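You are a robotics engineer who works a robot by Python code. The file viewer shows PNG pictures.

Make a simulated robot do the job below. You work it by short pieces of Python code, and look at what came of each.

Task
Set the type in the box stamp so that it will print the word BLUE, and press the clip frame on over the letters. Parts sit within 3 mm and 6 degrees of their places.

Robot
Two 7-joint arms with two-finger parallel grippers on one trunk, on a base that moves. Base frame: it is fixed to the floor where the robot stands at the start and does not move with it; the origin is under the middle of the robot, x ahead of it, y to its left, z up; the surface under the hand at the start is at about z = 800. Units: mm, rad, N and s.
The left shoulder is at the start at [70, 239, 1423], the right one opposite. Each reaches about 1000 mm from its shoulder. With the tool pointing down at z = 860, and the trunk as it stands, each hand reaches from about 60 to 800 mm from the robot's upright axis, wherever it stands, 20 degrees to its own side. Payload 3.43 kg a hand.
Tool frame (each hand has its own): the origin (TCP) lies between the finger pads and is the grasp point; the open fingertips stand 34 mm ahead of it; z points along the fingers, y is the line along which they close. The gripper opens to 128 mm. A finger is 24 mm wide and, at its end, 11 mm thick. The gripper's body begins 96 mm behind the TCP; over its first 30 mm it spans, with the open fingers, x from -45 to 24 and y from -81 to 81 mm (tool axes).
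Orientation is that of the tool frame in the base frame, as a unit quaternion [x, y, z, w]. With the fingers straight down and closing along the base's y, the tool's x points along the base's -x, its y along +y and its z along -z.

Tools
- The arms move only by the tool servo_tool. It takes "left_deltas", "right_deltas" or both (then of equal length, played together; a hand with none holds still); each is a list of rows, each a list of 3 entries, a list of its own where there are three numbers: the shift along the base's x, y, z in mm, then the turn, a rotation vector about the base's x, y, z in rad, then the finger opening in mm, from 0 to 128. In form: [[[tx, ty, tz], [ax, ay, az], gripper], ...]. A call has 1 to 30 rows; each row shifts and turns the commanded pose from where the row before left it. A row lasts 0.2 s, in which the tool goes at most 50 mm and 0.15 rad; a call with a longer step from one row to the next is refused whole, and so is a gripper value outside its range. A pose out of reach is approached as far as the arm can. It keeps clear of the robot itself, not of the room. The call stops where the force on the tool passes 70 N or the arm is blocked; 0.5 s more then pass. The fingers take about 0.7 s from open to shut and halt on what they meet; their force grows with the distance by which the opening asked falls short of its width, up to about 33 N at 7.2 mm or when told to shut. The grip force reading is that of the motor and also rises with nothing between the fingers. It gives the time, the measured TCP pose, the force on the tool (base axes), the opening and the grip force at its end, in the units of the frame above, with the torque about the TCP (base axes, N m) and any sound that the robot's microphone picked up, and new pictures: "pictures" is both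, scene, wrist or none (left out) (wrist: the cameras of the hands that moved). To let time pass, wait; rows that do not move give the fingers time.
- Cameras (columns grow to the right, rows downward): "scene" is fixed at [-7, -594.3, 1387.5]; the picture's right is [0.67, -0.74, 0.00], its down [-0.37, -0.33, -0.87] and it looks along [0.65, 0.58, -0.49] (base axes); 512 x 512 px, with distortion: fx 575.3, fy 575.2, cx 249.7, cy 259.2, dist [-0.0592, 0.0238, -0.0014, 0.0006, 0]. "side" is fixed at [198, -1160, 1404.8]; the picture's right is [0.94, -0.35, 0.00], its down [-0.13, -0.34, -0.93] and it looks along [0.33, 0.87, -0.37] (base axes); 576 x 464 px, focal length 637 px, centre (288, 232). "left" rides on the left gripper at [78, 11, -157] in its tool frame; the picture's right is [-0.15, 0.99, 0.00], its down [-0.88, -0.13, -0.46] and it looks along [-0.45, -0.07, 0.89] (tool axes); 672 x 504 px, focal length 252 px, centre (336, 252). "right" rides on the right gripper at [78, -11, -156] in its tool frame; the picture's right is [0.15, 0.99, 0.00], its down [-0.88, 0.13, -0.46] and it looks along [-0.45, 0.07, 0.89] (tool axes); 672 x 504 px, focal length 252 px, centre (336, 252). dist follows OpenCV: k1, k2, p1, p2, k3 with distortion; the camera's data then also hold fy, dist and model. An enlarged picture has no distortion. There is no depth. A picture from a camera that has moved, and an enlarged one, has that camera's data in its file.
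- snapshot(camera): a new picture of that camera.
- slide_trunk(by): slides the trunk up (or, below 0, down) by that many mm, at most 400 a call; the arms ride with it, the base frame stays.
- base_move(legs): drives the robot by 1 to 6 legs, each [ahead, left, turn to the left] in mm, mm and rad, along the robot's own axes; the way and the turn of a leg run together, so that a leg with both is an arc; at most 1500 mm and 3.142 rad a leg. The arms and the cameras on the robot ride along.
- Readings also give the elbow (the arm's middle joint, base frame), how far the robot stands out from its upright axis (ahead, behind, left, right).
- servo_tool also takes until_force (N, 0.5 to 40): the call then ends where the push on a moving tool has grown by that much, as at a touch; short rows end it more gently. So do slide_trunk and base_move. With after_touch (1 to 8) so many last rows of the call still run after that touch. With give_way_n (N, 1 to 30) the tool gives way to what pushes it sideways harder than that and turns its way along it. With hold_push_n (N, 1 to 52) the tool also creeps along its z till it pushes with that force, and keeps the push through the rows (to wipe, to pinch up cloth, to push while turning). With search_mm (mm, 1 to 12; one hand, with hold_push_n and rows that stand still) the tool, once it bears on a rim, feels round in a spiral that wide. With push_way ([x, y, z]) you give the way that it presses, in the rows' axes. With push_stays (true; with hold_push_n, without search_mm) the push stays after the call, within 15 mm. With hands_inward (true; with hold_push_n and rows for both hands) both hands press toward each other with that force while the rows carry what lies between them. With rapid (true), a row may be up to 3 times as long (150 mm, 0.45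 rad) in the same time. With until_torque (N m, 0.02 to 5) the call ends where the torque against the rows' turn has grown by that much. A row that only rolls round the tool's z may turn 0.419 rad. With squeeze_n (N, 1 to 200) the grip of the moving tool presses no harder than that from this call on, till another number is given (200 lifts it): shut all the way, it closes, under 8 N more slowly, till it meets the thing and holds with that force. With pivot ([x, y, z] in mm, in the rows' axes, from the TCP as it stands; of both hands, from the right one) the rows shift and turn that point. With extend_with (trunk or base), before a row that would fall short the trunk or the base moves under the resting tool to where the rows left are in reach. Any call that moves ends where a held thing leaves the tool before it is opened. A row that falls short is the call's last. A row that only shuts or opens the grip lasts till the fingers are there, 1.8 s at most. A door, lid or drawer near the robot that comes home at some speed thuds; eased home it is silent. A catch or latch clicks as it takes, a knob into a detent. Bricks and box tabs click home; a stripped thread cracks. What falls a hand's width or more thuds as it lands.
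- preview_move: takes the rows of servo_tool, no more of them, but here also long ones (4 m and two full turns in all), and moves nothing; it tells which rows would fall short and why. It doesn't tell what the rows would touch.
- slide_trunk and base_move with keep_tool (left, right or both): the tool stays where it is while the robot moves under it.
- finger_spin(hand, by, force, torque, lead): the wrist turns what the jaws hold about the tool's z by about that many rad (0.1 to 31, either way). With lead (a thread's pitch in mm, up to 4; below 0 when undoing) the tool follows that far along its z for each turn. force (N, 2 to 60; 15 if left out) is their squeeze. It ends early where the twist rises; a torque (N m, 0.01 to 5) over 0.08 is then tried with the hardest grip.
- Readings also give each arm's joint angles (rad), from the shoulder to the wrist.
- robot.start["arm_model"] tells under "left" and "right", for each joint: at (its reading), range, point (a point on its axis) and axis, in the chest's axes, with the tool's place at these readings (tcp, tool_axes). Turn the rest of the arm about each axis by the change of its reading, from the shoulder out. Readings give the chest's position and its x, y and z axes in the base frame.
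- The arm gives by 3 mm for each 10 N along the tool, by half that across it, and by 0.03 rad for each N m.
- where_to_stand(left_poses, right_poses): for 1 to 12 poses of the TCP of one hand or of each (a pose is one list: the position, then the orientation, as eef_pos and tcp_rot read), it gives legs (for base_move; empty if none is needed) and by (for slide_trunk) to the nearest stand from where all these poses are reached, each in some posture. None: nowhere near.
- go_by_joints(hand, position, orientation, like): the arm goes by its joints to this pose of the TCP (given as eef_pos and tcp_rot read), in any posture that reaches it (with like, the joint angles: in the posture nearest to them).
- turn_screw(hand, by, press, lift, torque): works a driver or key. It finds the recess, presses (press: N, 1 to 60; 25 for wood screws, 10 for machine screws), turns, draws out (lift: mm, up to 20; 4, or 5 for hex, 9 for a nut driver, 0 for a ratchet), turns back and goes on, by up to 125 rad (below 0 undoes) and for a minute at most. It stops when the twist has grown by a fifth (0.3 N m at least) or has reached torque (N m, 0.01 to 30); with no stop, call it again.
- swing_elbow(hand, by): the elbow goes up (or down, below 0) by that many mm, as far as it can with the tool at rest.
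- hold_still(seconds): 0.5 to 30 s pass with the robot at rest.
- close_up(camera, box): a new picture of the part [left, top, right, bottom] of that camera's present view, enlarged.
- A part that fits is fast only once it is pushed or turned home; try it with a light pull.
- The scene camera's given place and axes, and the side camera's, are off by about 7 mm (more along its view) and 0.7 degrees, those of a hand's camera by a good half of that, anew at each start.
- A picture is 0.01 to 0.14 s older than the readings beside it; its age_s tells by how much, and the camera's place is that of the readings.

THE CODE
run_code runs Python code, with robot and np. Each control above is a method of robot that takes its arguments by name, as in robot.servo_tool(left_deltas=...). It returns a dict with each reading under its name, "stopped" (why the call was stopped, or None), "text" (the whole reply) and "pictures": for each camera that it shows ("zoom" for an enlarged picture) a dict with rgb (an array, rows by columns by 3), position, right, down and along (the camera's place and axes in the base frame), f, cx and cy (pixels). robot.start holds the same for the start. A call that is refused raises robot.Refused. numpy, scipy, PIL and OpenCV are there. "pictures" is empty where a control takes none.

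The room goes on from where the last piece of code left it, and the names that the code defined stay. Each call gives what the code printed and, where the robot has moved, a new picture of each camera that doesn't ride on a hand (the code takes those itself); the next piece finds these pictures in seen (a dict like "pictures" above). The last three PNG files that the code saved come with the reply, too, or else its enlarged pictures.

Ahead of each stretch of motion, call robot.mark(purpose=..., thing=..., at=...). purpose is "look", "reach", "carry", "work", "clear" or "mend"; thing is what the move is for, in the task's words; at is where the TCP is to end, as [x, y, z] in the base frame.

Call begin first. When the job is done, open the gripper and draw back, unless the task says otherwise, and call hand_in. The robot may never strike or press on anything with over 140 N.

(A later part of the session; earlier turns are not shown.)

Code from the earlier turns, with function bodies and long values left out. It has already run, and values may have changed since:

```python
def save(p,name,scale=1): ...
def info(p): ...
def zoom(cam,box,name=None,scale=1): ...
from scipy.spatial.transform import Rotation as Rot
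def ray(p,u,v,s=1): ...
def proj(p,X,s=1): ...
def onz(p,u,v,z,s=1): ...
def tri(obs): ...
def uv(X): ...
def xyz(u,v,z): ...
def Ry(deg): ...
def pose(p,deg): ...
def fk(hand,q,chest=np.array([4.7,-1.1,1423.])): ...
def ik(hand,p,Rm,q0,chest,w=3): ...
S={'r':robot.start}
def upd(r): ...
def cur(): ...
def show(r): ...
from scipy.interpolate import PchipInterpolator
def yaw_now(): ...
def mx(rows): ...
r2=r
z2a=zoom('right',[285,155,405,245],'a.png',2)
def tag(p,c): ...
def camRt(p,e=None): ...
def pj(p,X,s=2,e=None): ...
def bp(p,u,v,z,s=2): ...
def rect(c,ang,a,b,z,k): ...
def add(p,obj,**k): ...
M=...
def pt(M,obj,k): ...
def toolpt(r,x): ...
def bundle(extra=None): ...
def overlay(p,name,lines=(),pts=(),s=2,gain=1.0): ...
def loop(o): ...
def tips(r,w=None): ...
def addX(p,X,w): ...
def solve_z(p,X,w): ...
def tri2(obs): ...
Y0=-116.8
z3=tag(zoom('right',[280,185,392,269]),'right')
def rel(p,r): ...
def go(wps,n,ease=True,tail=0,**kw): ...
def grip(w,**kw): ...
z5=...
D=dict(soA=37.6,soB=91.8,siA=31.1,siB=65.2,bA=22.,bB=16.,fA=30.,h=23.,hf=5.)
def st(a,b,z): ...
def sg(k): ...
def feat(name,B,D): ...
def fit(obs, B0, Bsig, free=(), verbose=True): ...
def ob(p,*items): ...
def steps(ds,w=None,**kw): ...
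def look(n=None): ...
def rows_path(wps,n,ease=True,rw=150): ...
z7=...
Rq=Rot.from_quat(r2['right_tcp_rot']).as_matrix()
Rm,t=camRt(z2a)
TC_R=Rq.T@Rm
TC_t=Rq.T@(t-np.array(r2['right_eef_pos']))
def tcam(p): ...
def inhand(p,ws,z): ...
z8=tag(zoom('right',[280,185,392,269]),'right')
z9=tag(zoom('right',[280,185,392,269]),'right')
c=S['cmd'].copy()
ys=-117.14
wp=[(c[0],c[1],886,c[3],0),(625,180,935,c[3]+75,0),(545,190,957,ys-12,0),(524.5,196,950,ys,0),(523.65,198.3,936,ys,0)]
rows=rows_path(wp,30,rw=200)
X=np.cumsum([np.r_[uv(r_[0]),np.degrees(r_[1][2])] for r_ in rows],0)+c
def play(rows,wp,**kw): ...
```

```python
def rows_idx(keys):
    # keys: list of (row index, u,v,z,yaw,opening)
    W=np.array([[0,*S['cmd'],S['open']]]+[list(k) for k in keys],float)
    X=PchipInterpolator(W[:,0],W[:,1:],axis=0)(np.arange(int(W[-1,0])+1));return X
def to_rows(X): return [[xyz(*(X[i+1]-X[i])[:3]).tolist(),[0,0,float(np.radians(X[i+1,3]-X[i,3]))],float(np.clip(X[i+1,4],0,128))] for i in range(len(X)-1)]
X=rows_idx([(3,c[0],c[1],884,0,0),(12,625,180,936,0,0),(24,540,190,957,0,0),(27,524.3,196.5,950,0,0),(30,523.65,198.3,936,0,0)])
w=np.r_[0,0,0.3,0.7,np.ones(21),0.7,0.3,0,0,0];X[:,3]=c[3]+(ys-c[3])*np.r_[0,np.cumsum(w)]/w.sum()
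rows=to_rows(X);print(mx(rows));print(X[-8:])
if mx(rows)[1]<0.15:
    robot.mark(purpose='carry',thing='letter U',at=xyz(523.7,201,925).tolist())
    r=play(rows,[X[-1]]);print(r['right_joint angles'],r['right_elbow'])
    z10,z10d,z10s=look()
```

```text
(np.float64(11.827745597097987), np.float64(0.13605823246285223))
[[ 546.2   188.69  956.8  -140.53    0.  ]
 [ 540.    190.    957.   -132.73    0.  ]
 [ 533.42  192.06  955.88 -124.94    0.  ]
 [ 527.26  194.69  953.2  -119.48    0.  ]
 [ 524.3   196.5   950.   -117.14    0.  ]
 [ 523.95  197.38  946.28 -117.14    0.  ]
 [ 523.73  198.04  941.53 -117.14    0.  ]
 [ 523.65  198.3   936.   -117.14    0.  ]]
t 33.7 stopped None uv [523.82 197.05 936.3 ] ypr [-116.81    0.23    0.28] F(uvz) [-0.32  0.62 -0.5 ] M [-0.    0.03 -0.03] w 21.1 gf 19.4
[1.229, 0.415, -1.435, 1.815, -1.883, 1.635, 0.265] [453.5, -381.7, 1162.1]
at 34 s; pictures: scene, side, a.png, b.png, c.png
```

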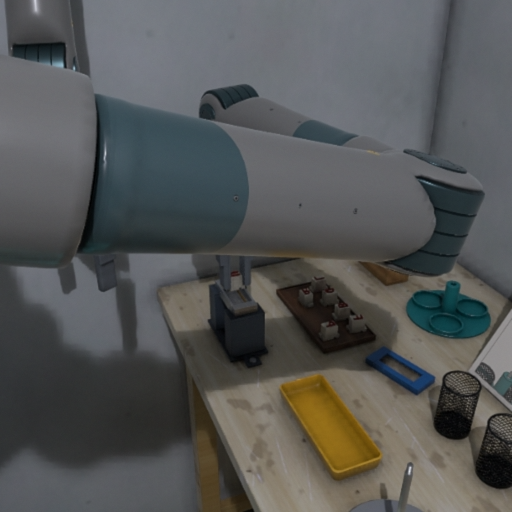

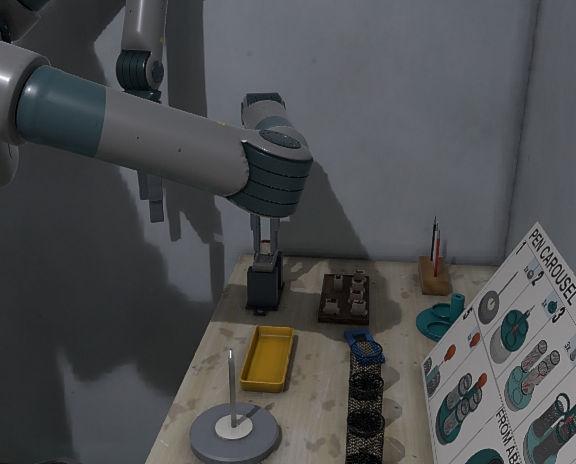

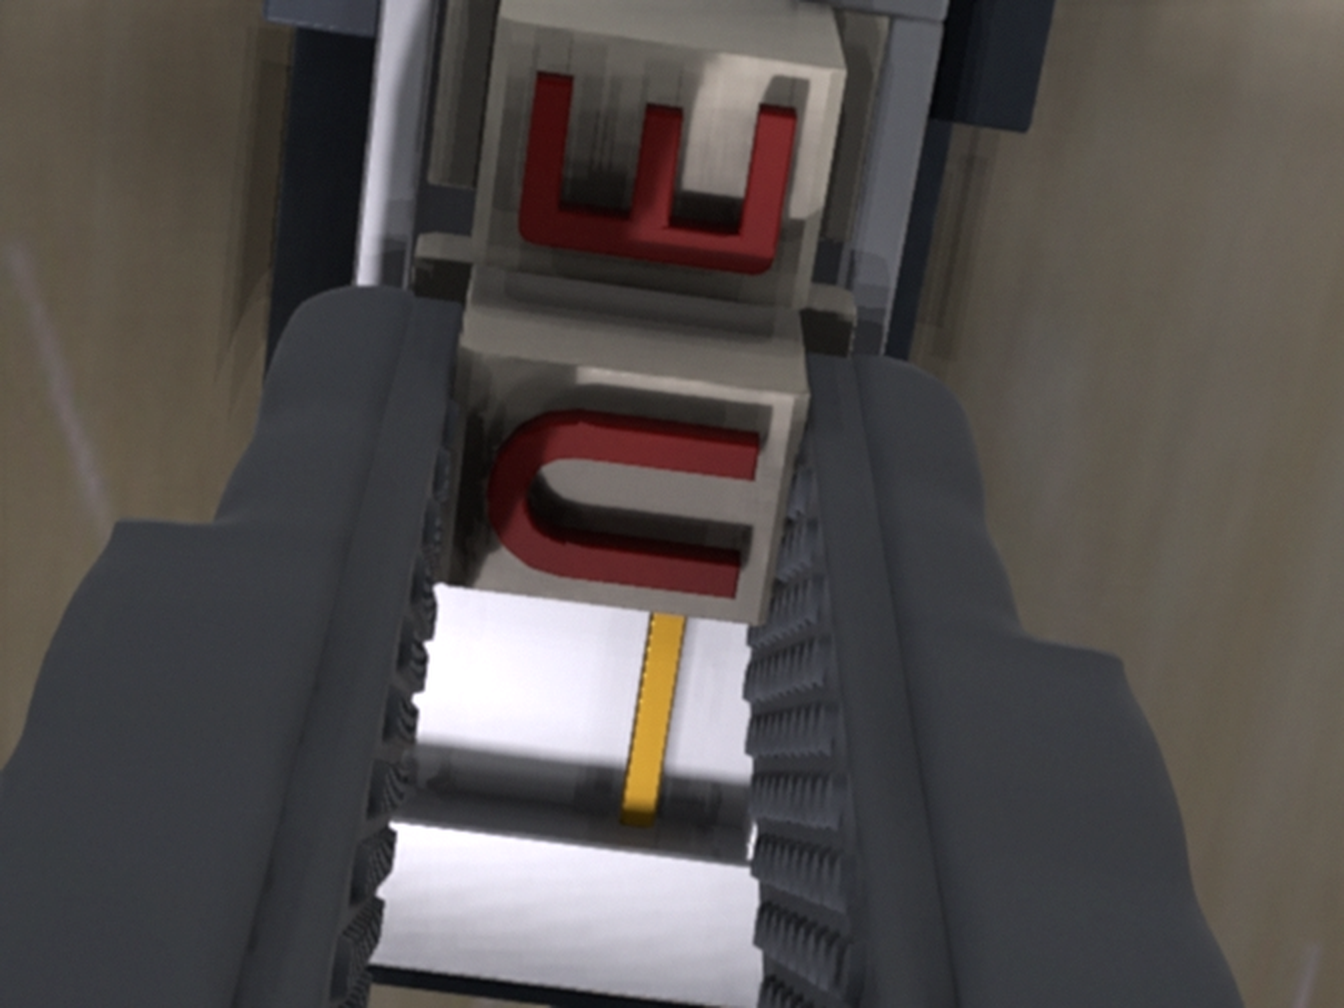

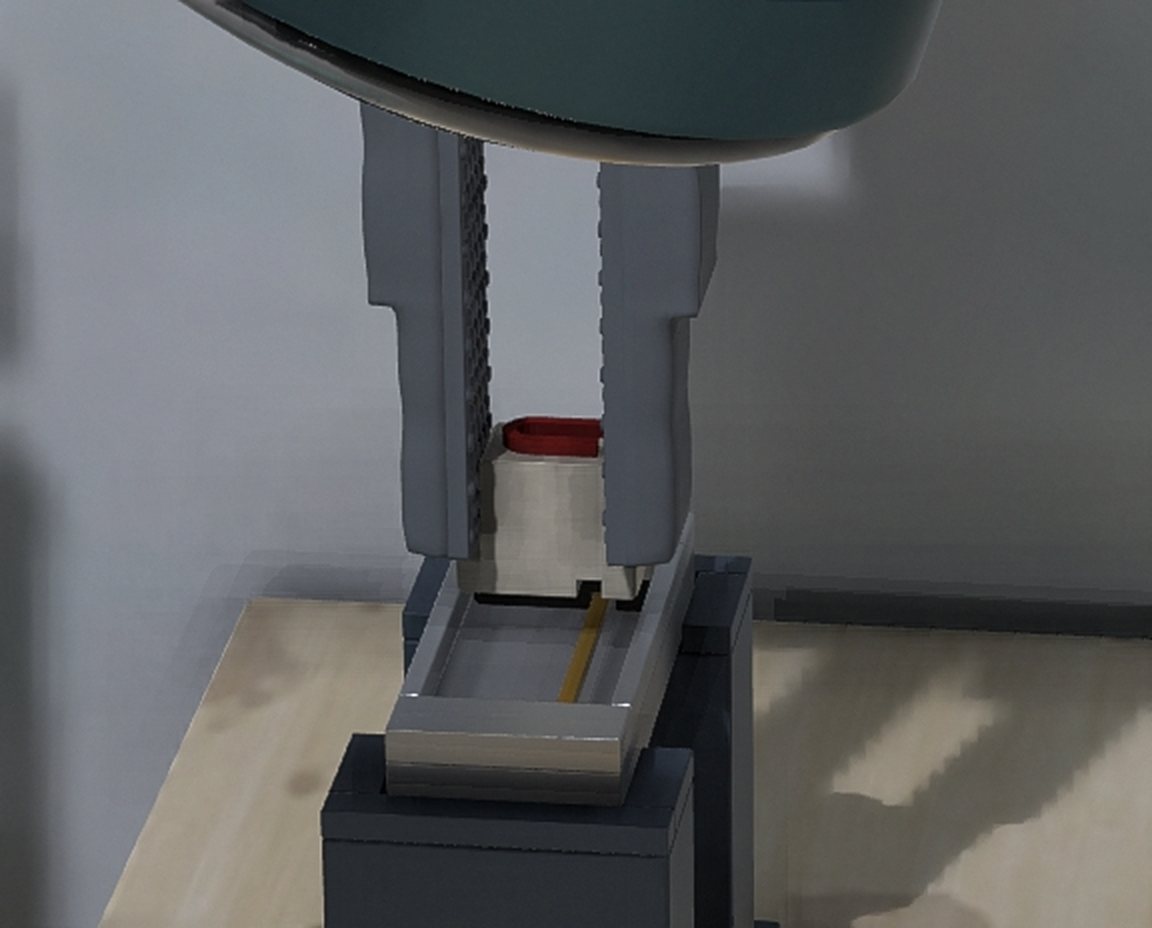

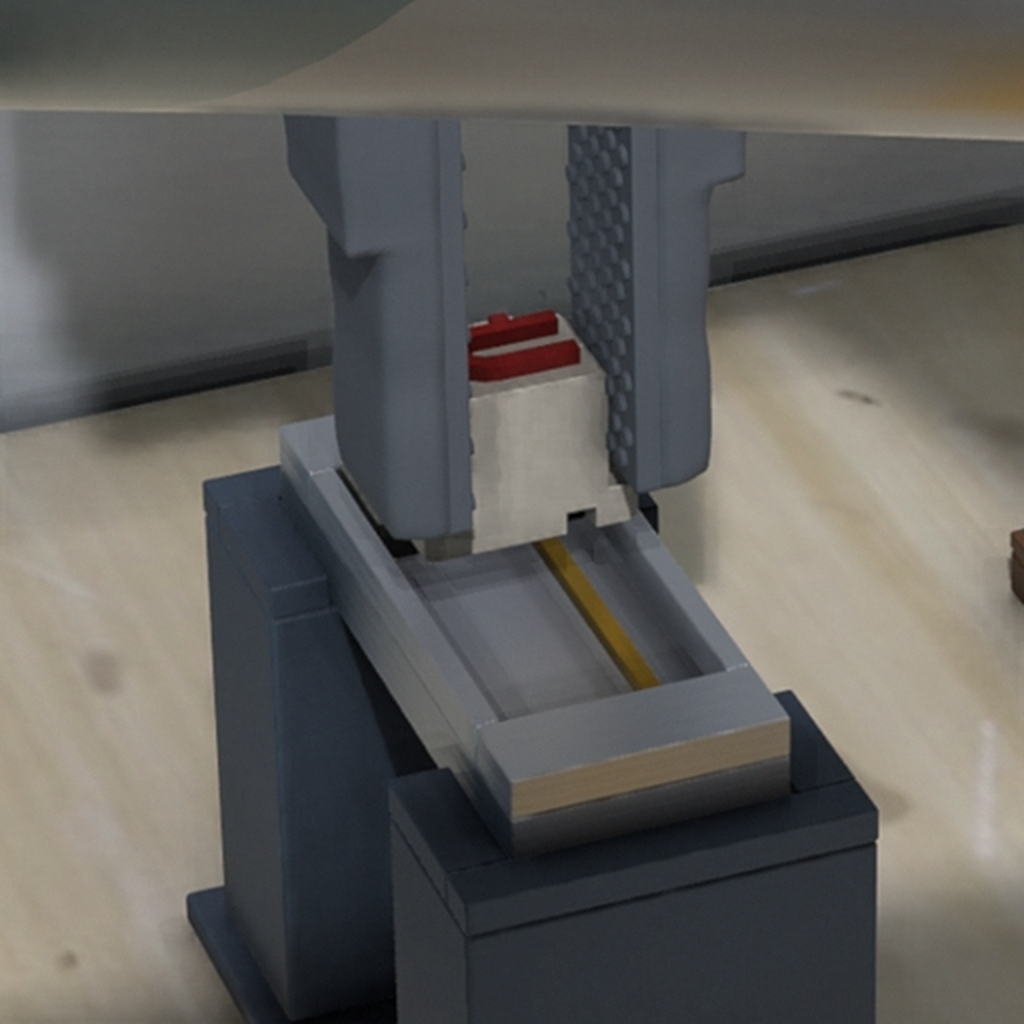

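```python
D.update(bA=21.8,bB=15.9,fA=29.9,h=23.8,hf=5.9)
def L_(a,b): return (a,b)
NS=('so.NL','so.NR');FS=('so.FL','so.FR');IF=('si.FL','si.FR');IN=('si.NL','si.NR');IR=('si.NR','si.FR');OR=('so.NR','so.FR');IL=('si.NL','si.FL')
obs=ob(z10,('E_top.NL',(497,20)),('E_top.FL',(846,70)),('E_top.FR',(805,311)),('E_top.NR',(469,266)),
  ('U_bot.NL',(416,232)),('U_bot.FL',(853,291)),('U_top.NL',(461,349)),('U_top.FL',(809,392)),('U_top.FR',(770,625)),('U_top.NR',(434,585)),
  (NS,(380,10)),(NS,(357,280)),(FS,(944,20)),(FS,(887,345)),(IL,(930,19)),(IR,(395,823)),(IR,(745,863)),(OR,(372,965)),(OR,(750,1005)))
obs+=ob(z10d,('so.NR',(386,733)),('so.FR',(621,739)),('so.FL',(695,513)),('U_bot.NR',(457,593)),('U_bot.FR',(636,600)),('U_top.NR',(482,460)))
obs+=ob(z10s,('so.NL',(280,426)),('so.NR',(512,781)),('so.FR',(790,719)),('si.NR',(498,721)),('si.FR',(724,670)),('si.NL',(335,470)),
  ('U_bot.NR',(427,562)),('U_bot.FR',(635,519)),('U_top.FR',(605,374)))
B,E,d=fit(obs,{'E':[0,24.6,-6,0,0,0],'U':[0,6,5,0,0,0]},{'E':[.5,1,.2,1,.1,.1],'U':[3,3,3,2,1,2]})
```

```text
E [ 0.18 24.79 -6.02  0.03  0.    0.01] +- [0.12 0.19 0.2  0.38 0.1  0.1 ]
U [ 0.34  6.73  4.36  0.31  0.21 -0.66] +- [0.15 0.18 0.23 0.36 0.38 0.44]
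{'right': array([-0.02,  0.89,  0.51, -1.31, -1.16,  8.39]), 'scene': array([-0.22,  0.18, -1.14, -0.02,  0.45,  0.44]), 'side': array([-0.34, -0.05, -0.5 , -0.11, -0.03,  0.58])} {}
big right U_bot.FL [-2.34 -2.28]
big right ('so.NL', 'so.NR') [3.14 0.  ]
big right ('si.NR', 'si.FR') [4.69 0.  ]
big right ('so.NR', 'so.FR') [-5.77  0.  ]
big side so.NR [ 0.39 -3.13]
big scene U_bot.NR [-3.32  3.74]
big scene U_top.FR [ 0.33 -3.23]
at 34 s; pictures: none, as the robot has not moved
```

```python
r=steps([(-0.3,0.6,-2,-0.25),(0,0.5,-2.2),(0,0,-2.2),(0,0.55,-1.3),(0,0.55,-1.1),(0,0,-1),(0,0,-1),(0,0,-0.8)],until_force=4)
z11,z11d,z11s=look()
```

```text
t 35.6 stopped None uv [523.09 200.26 925.8 ] ypr [-116.91    0.2     0.12] F(uvz) [-0.76 -0.72  1.2 ] M [-0.04 -0.01 -0.04] w 21.1 gf 19.3
at 36 s; pictures: scene, side, a.png, b.png, c.png
```

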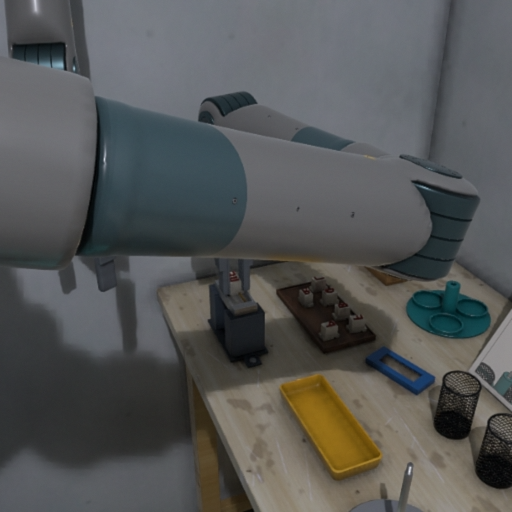

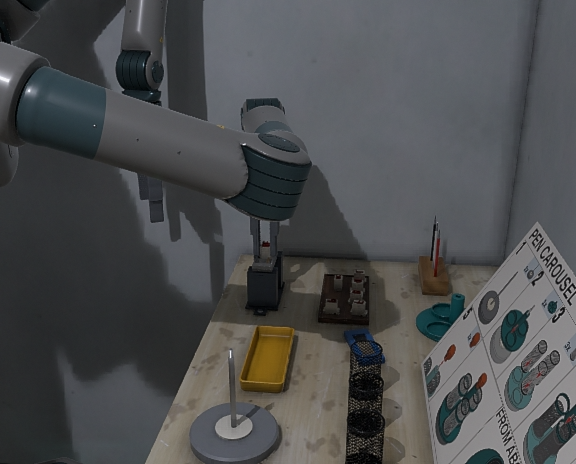

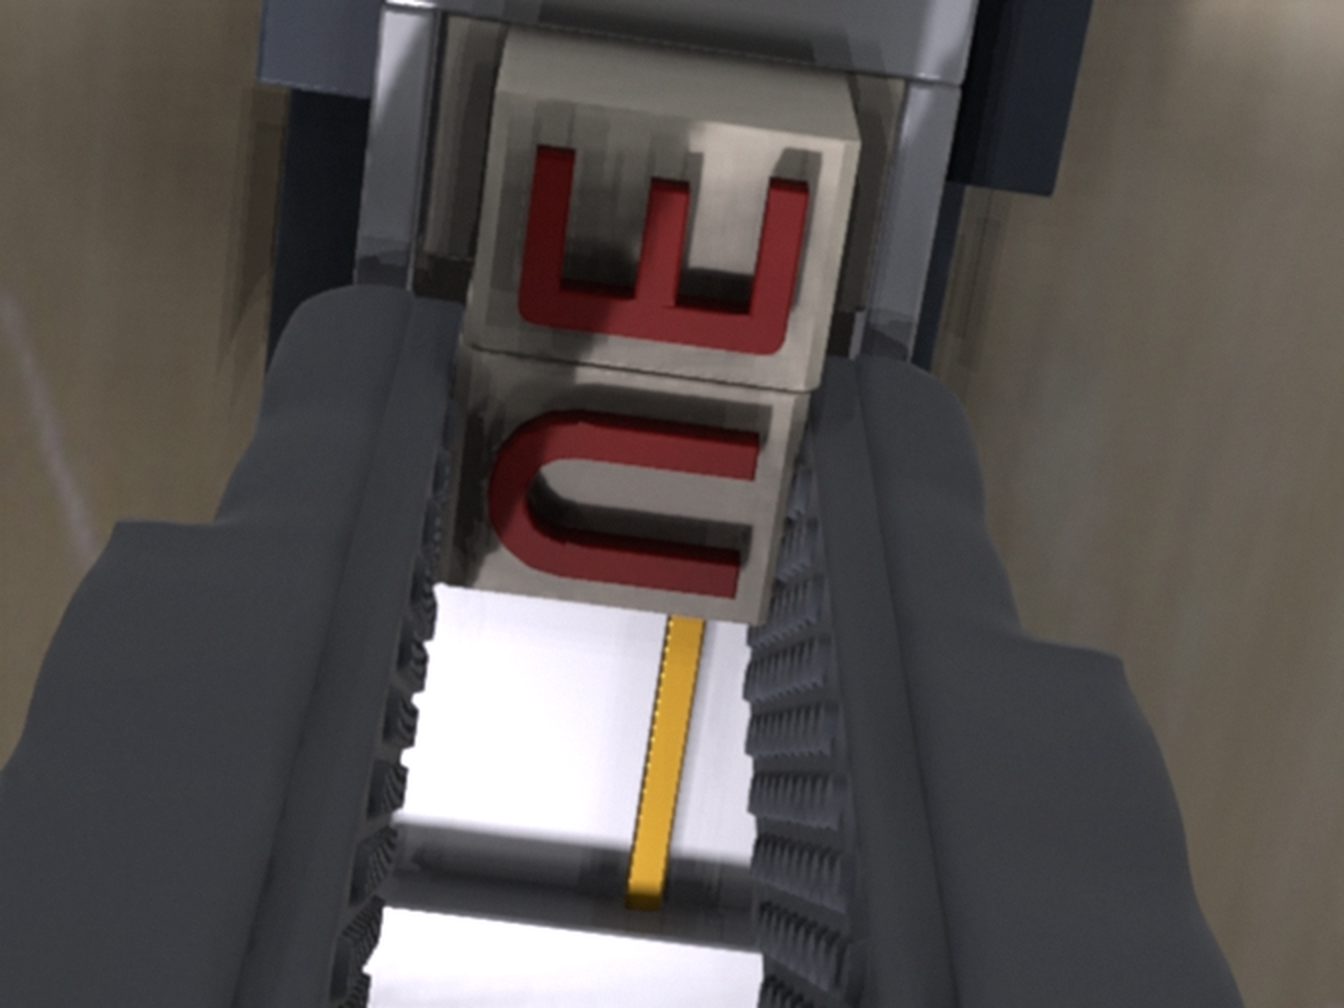

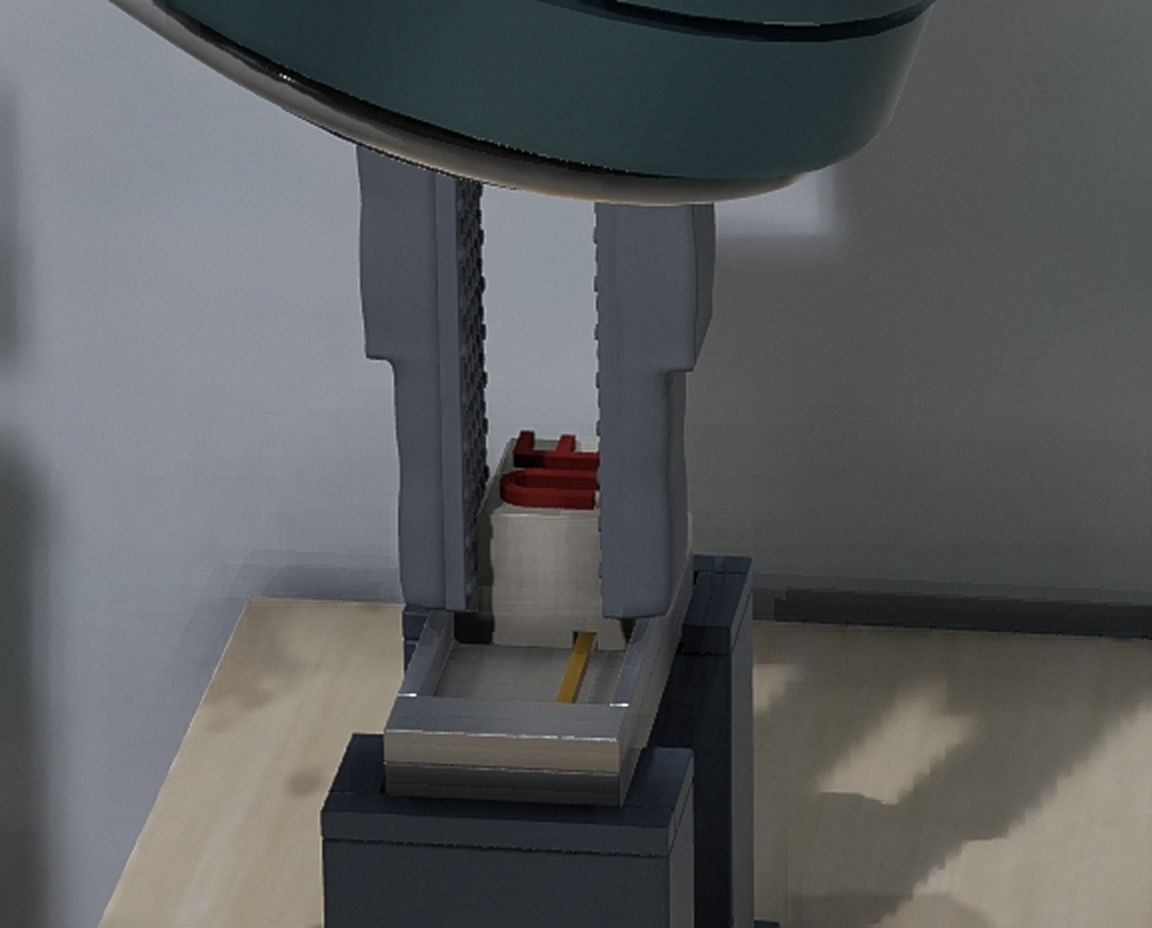

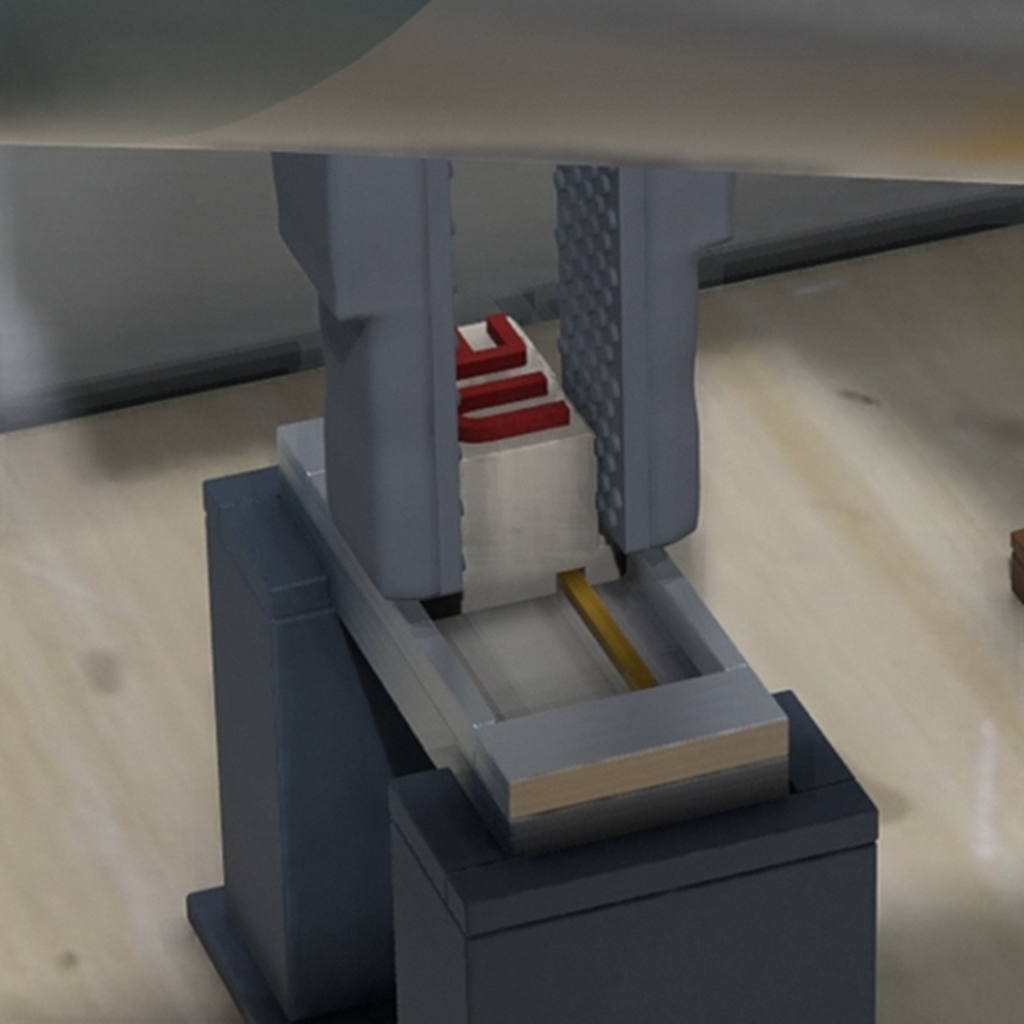

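```python
robot.mark(purpose='clear',thing='letter U',at=xyz(S['cmd'][0],S['cmd'][1],950).tolist())
r=grip(34)
c=S['cmd'].copy();yl=Y0-0.2+M['La'];tu,tv=M['Lu'],M['Lv']-6.1
X=rows_idx([(3,c[0],c[1],950,c[3],34),(5,c[0]+25,c[1]+5,960,c[3],34),(11,tu-18,tv-5,910,yl,34),(14,tu,tv,876,yl,34),(17,tu,tv,855,yl,34),(18,tu,tv,852.3,yl,34)])
rows=to_rows(X);print(mx(rows));pv=robot.preview_move(right_deltas=rows)['text'];print(pv)
if 'every row' in pv:
    robot.mark(purpose='reach',thing='letter L',at=xyz(tu,tv,852).tolist())
    r=play(rows,[X[-1]]);print(r['right_joint angles'],r['right_elbow'])
    z12=tag(zoom('right',[280,185,392,269]),'right');save(dict(rgb=np.clip(z12['rgb']*1.35,0,255).astype(np.uint8)),'a.png',2)
    z12s=tag(zoom('scene',[192,245,277,330]),'scene');save(z12s,'b.png',2)
    z12d=tag(zoom('side',[290,240,386,317]),'side');overlay(z12d,'c.png',tips(r),gain=1.5)
```

```text
t 36.6 stopped None uv [522.52 199.63 925.1 ] ypr [-116.91    0.26    0.02] F(uvz) [ 0.67 -0.44  0.5 ] M [0.   0.   0.01] w 34.2 gf 0.0
(np.float64(32.828711265757065), np.float64(0.001828259668239061))
every row is in reach
t 40.6 stopped None uv [709.65 261.45 853.5 ] ypr [-116.75    0.2     0.12] F(uvz) [ 0.09  0.27 -0.5 ] M [-0.02 -0.01 -0.08] w 34.2 gf 0.0
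[1.232, 0.171, -1.442, 0.885, -1.878, 1.407, -0.387] [474.8, -276.3, 1155.4]
at 41 s; pictures: scene, side, a.png, b.png, c.png
```

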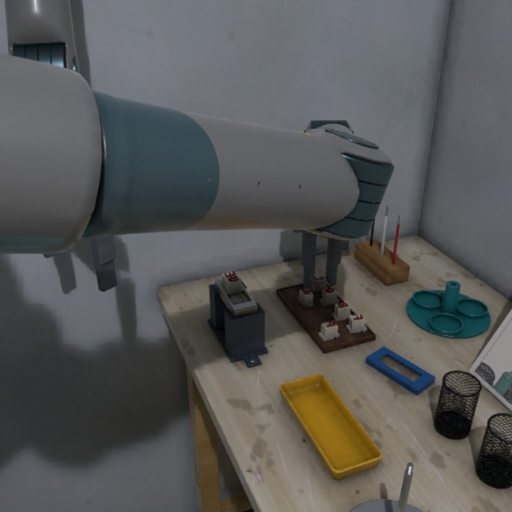

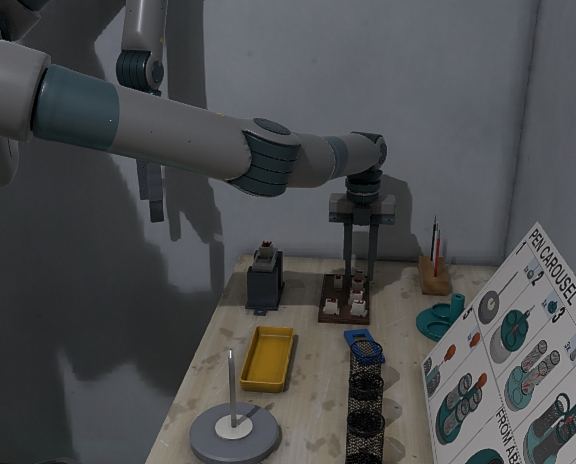

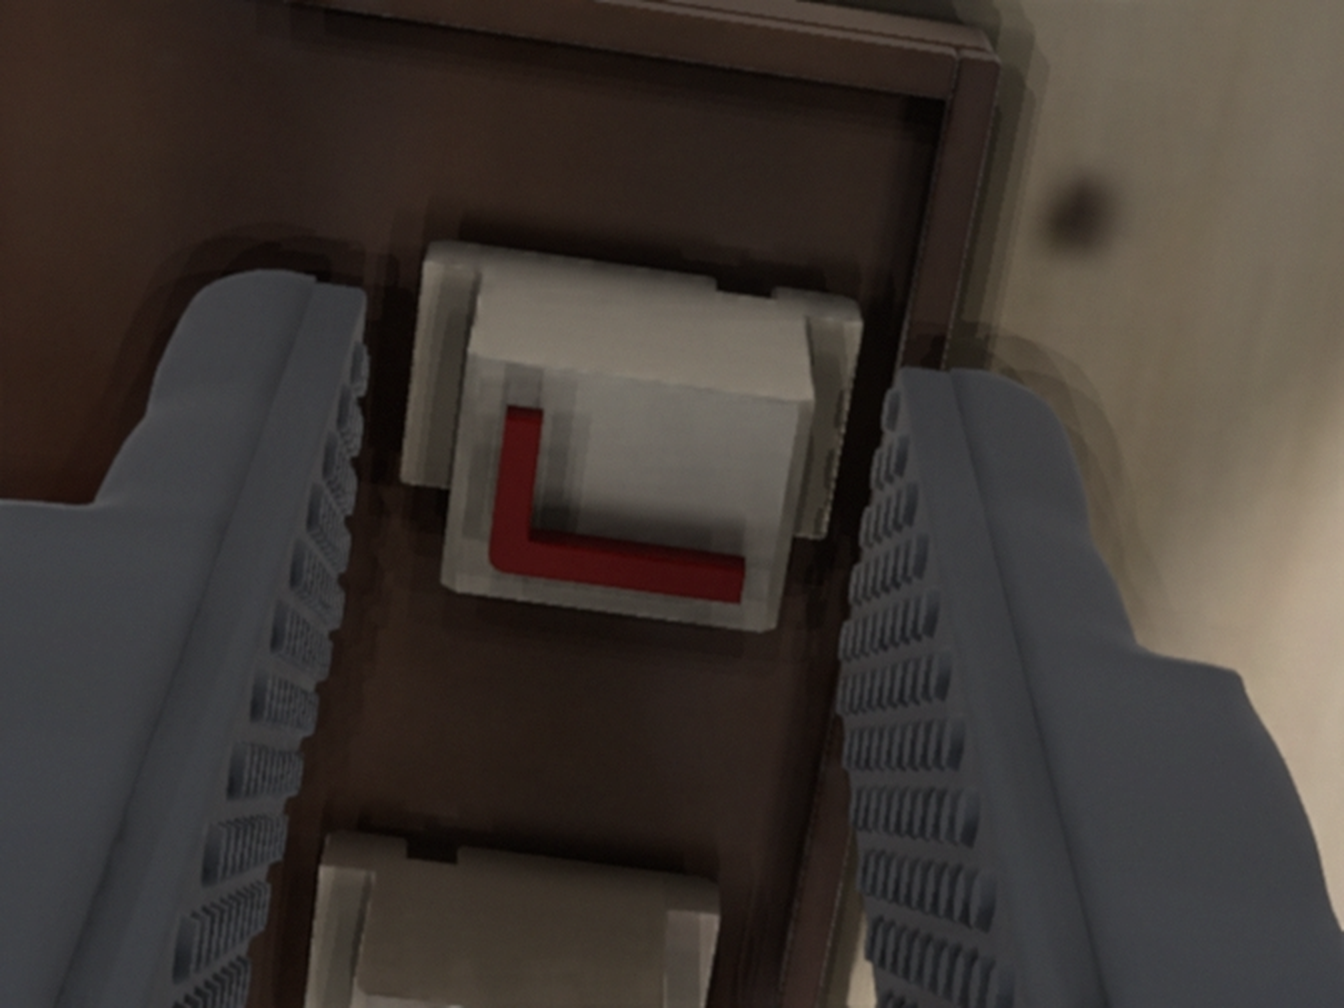

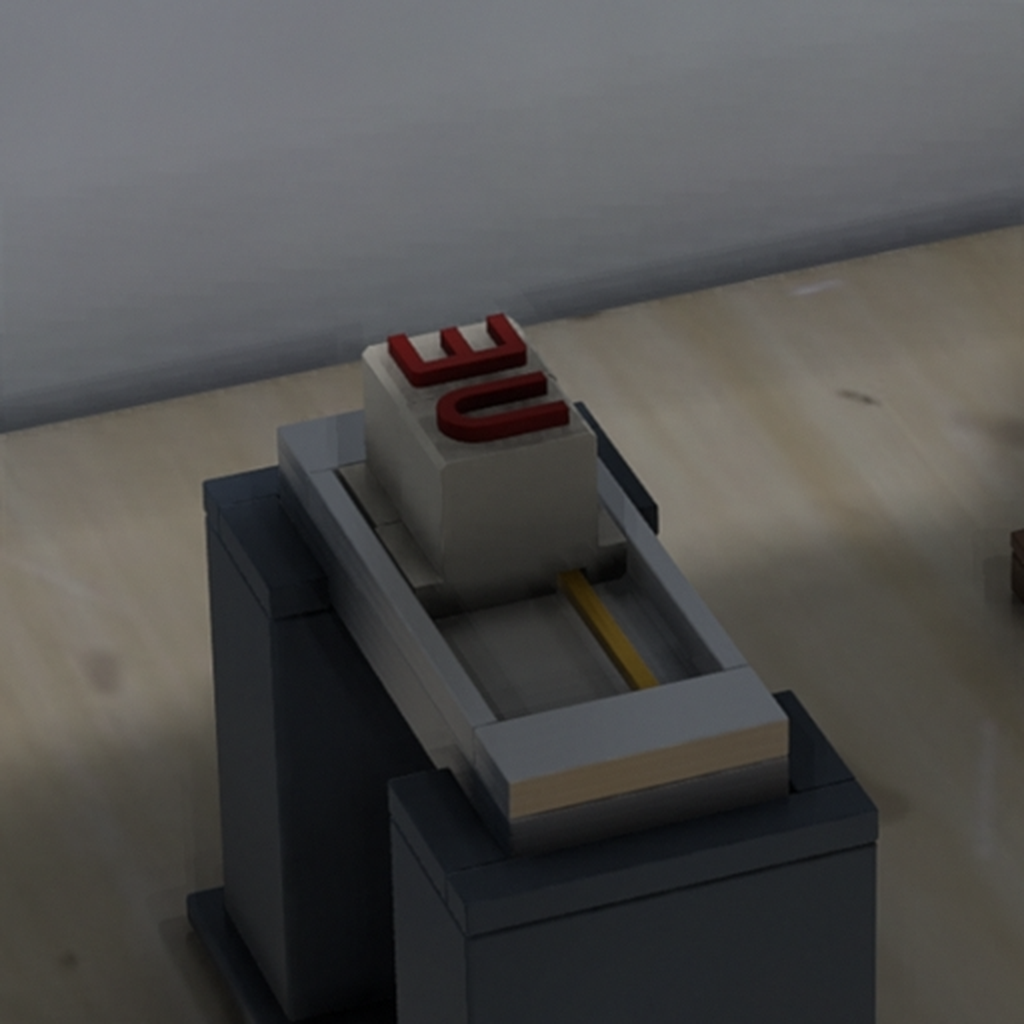

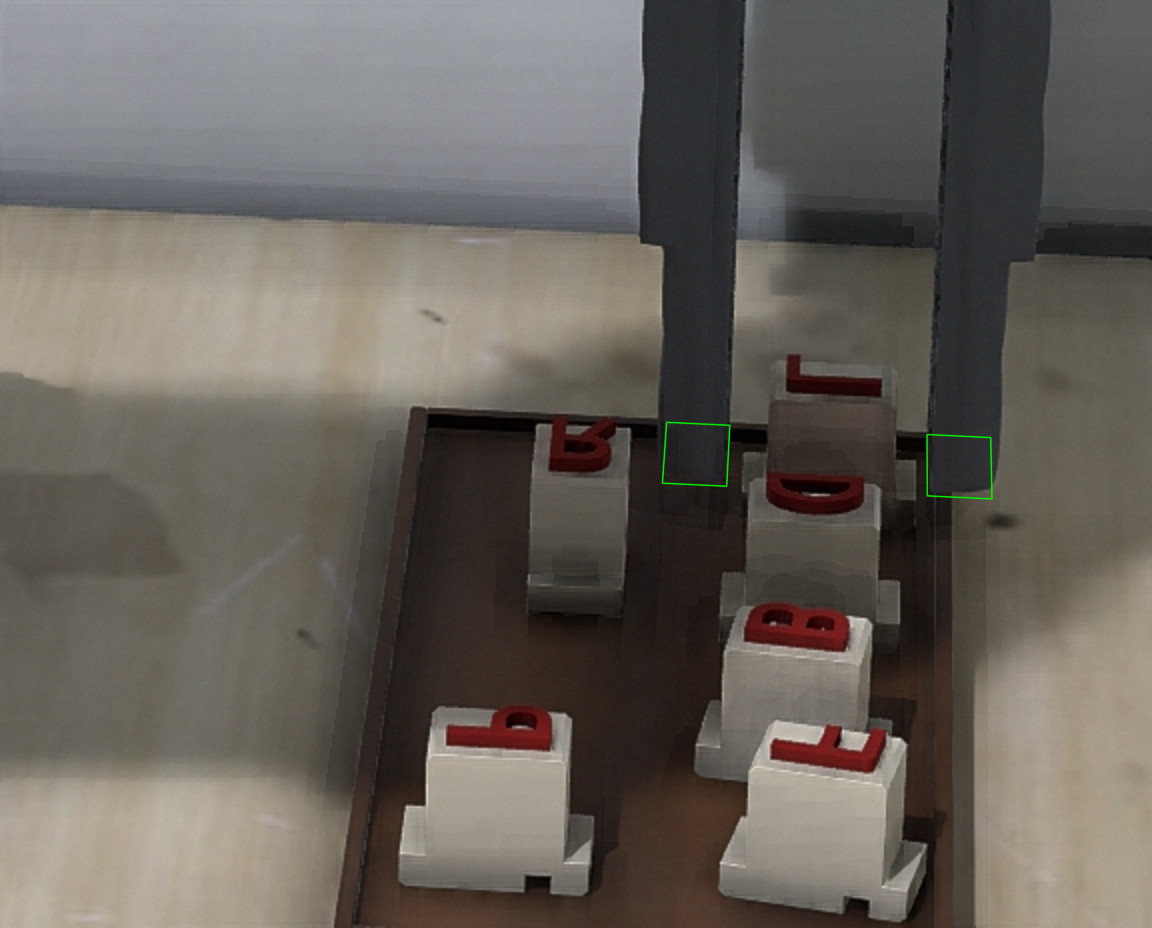

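```python
cc=inhand(z12,[(470,355),(812,400),(777,632),(442,590)],20.8)
dx=cc[0]-6.2
rows=[[xyz(cc[1]*0.8,dx,-0.4).tolist(),[0,0,0],0],[[0,0,0],[0,0,0],0],[[0,0,0],[0,0,0],0]]
r=upd(robot.servo_tool(right_deltas=rows,squeeze_n=22));S['cmd']+=np.array([cc[1]*0.8,dx,-0.4,0]);S['open']=0;show(r)
z13=tag(zoom('right',[280,185,392,269]),'right');save(dict(rgb=np.clip(z13['rgb']*1.35,0,255).astype(np.uint8)),'a.png',2)
if 19.5<r['right_width']<22.5 and r['right_gripper_force']>12:
    c=S['cmd'].copy();ys=-117.35
    X=rows_idx([(3,c[0],c[1],884,c[3],0),(7,640,225,935,c[3],0),(11,555,184,955,ys,0),(14,524.5,180,950,ys,0),(17,523.5,182.2,935.8,ys,0)])
    rows=to_rows(X);print(mx(rows))
    robot.mark(purpose='carry',thing='letter L',at=xyz(523.5,184.5,925).tolist())
    r=play(rows,[X[-1]])
    z14,z14d,z14s=look()
```

```text
centre [ 5.42  0.65 20.8 ] len 21.53 wid 15.86 front x 13.35 yaw(world sense) 0.7 0.86
t 42.0 stopped None uv [710.77 259.44 851.  ] ypr [-116.82    0.16   -0.04] F(uvz) [-0.13 -1.07  1.2 ] M [-0.02 -0.01 -0.02] w 21.4 gf 18.7
(np.float64(28.985853912288732), np.float64(0.002370561081057598))
t 45.9 stopped None uv [524.29 181.48 936.8 ] ypr [-116.82    0.16   -0.04] F(uvz) [0.36 0.4  0.2 ] M [ 0.03  0.01 -0.01] w 21.4 gf 18.8
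at 46 s; pictures: scene, side, a.png, b.png, c.png
```

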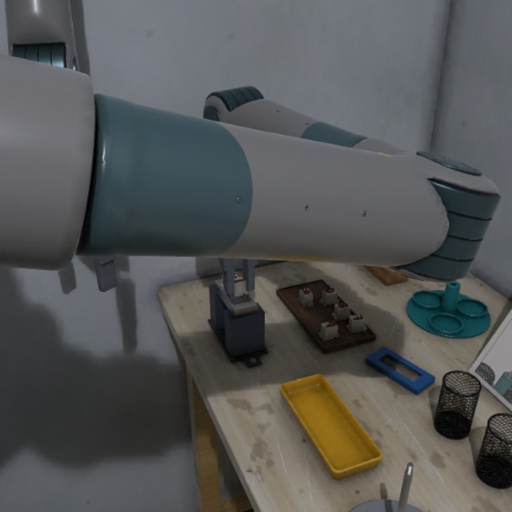

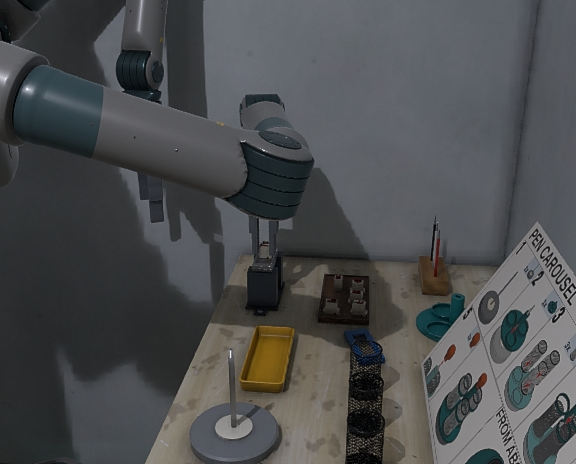

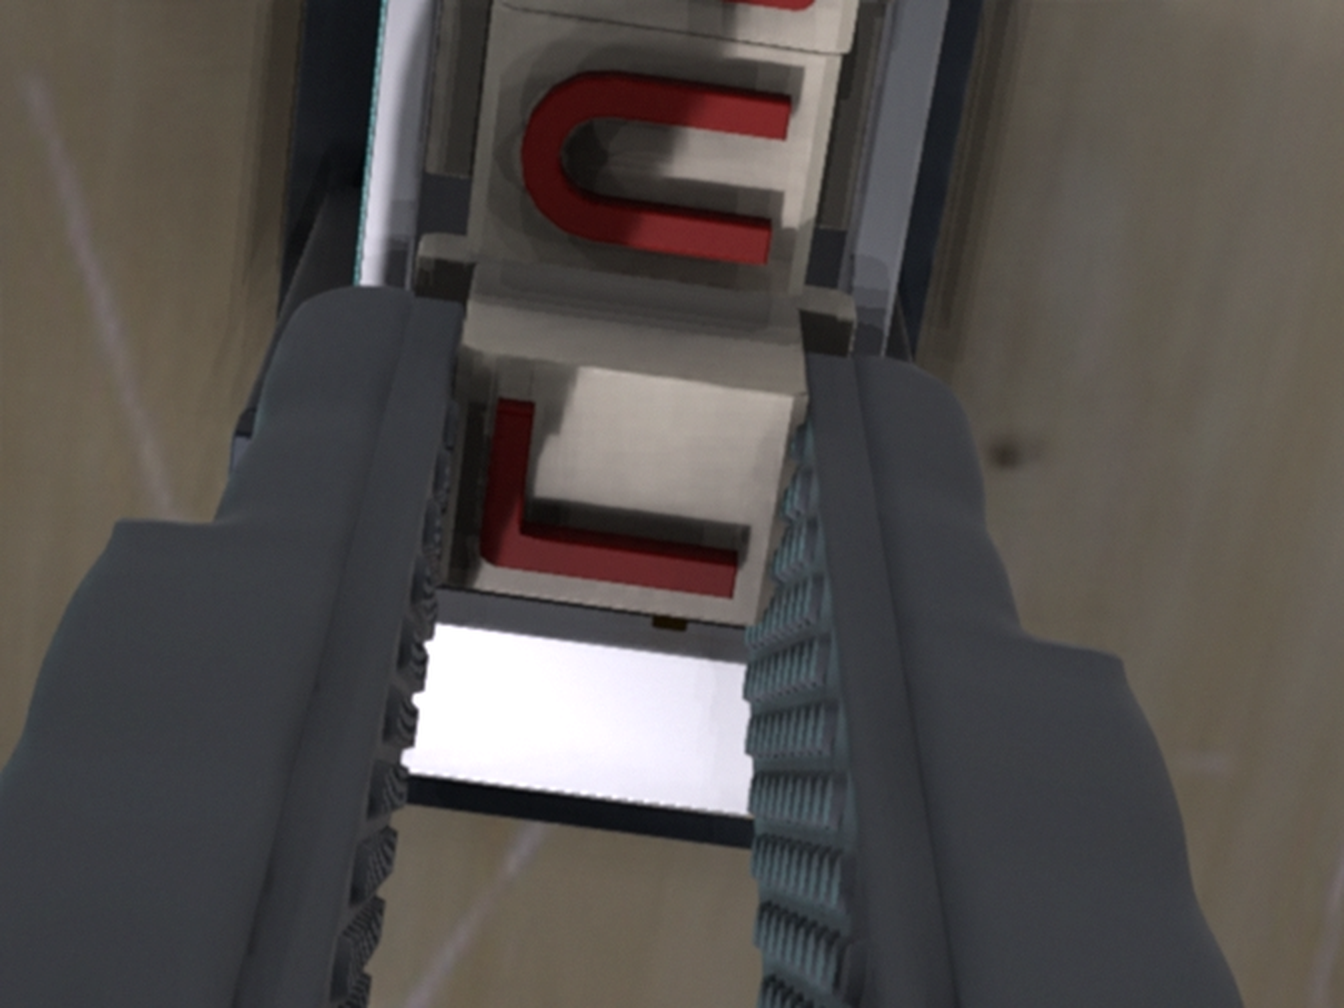

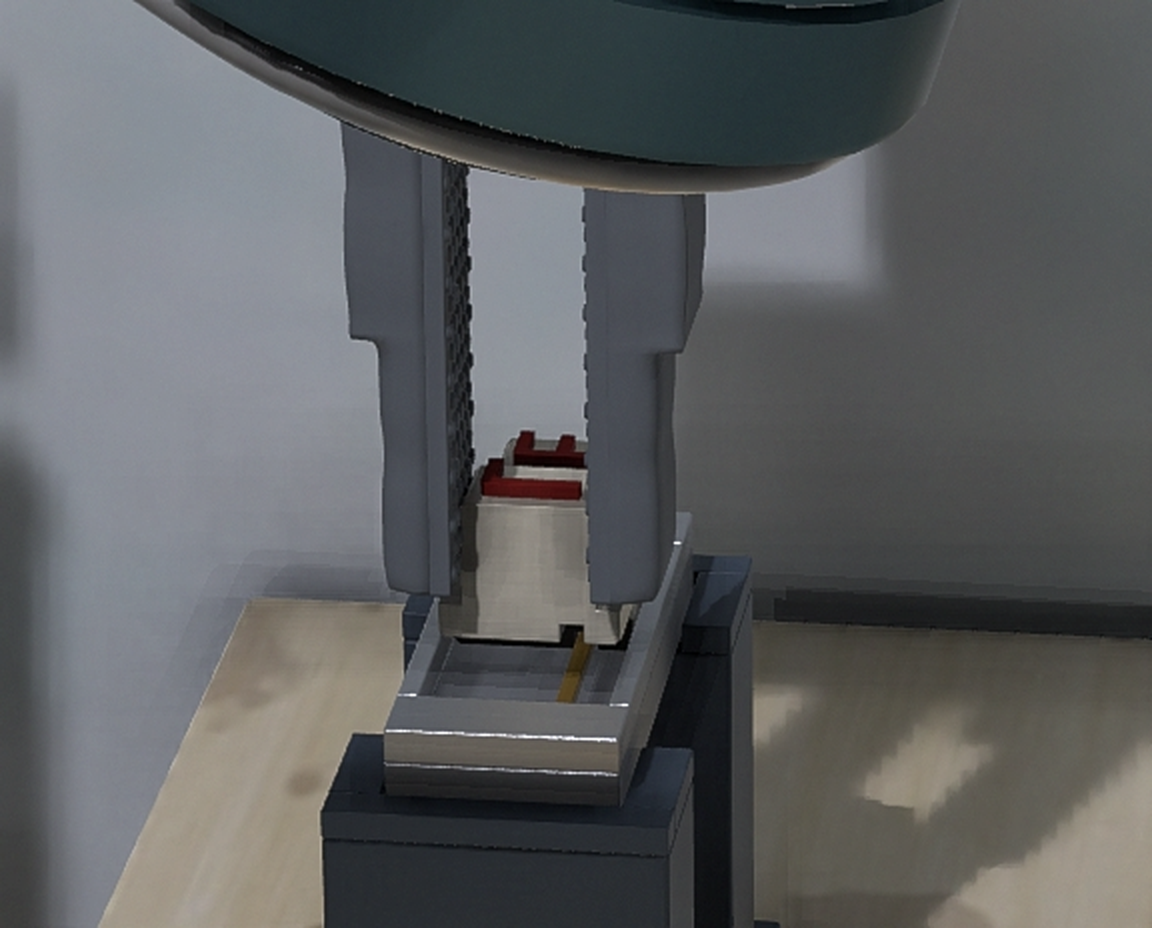

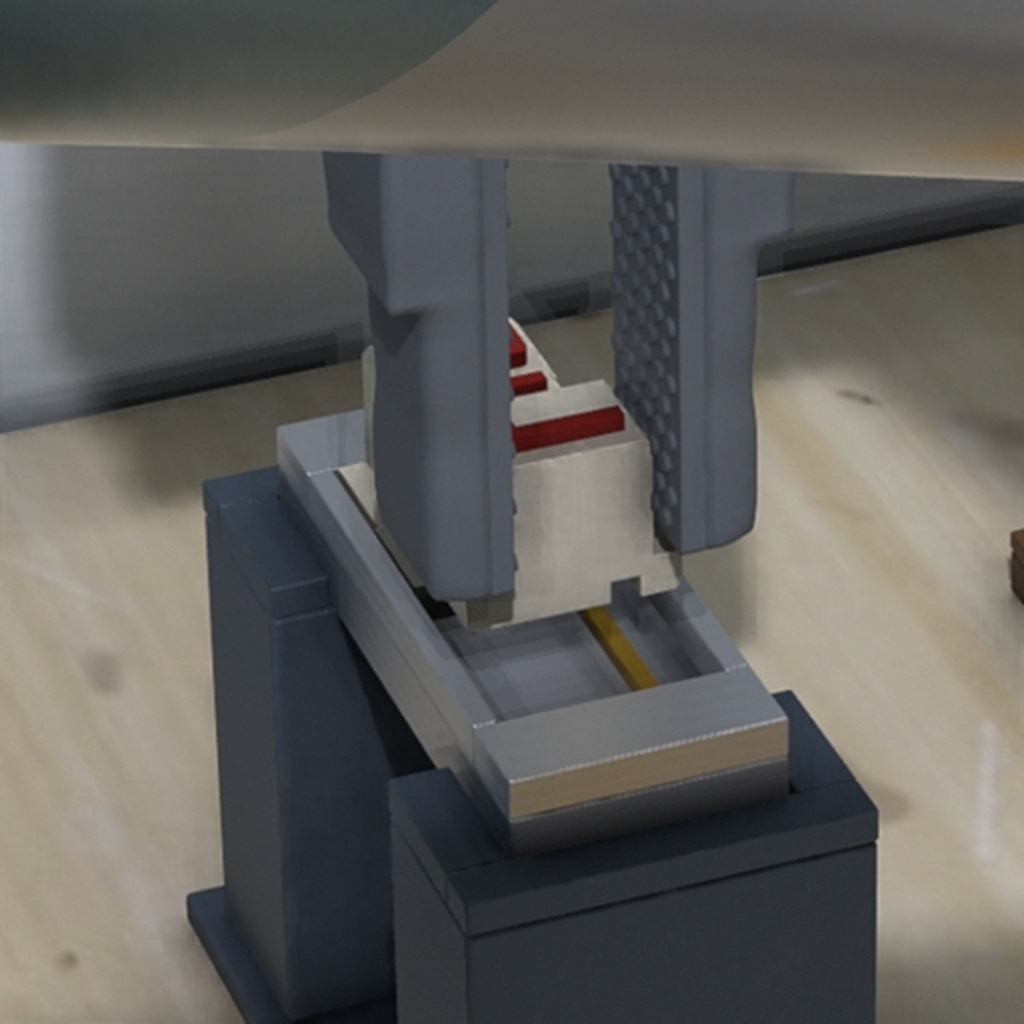

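```python
obs=ob(z14,('U_top.NL',(493,3)),('U_top.FL',(842,54)),('U_top.FR',(803,296)),('U_top.NR',(466,255)),
  ('L_bot.NL',(419,233)),('L_bot.FL',(853,294)),('L_top.NL',(462,349)),('L_top.FL',(808,395)),('L_top.FR',(768,627)),('L_top.NR',(434,586)),
  (NS,(384,10)),(NS,(358,280)),(FS,(946,10)),(FS,(887,345)),(IR,(437,624)),(IR,(742,662)),(OR,(412,774)),(OR,(745,813)))
obs+=ob(z14d,('so.NR',(385,732)),('so.FR',(620,738)),('so.FL',(693,512)),('L_bot.NR',(439,636)),('L_bot.FR',(620,644)),('L_top.NR',(462,502)))
obs+=ob(z14s,('so.NL',(277,426)),('so.NR',(510,780)),('so.FR',(788,719)),('si.NR',(497,721)),('si.FR',(723,670)),('si.NL',(332,470)),
  ('L_bot.NR',(468,631)),('L_bot.FR',(680,586)),('L_top.FR',(650,439)))
B,E,d=fit(obs,{'U':[0,8.7,-6,0,0,0],'L':[0,-10,4.5,0,0,0]},{'U':[.5,.5,.2,1,.1,.1],'L':[3,3,3,2,1,2]})
gap=B['U'][1]-B['L'][1]-16;print('gap',gap)
```

```text
U [-0.12  8.93 -5.98  0.48 -0.   -0.  ] +- [0.12 0.23 0.2  0.4  0.1  0.1 ]
L [  0.41 -10.29   4.07   0.16   0.3   -0.58] +- [0.14 0.21 0.22 0.34 0.35 0.4 ]
{'right': array([-0.39,  0.32,  1.16, -1.52, -1.01,  4.25]), 'scene': array([-0.32,  0.32, -0.77,  0.09,  0.89,  0.84]), 'side': array([-0.32, -0.05, -0.52, -0.22,  0.21,  0.99])} {}
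big right ('si.NR', 'si.FR') [4.21 0.  ]
big right ('so.NR', 'so.FR') [-6.13  0.  ]
big scene L_bot.NR [-2.44  2.58]
gap 3.2194213882930782
at 46 s; pictures: none, as the robot has not moved
```

```python
r=steps([(-0.25,1.2,-1.8,0),(0,0.8,-2.1),(0,0,-2.2),(0,0.55,-1.3),(0,0.55,-1.1),(0,0,-1),(0,0,-1),(0,0,-0.8)],until_force=4)
z15,z15d,z15s=look()
```

```text
t 48.3 stopped stopped in row 8 (right hand): the force on the tool changed by as much as was asked; the commanded pose now lies on the row's line, as far along as the tool got uv [522.71 185.06 926.1 ] ypr [-116.66    0.16   -0.04] F(uvz) [-0.75 -1.84 -0.6 ] M [-0.02  0.02  0.05] w 21.4 gf 18.8
["stopped in row 8 (right hand): the force on the tool changed by as much as was asked; the commanded pose now lies on the row's line, as far along as the tool got"]
at 48 s; pictures: scene, side, a.png, b.png, c.png
```

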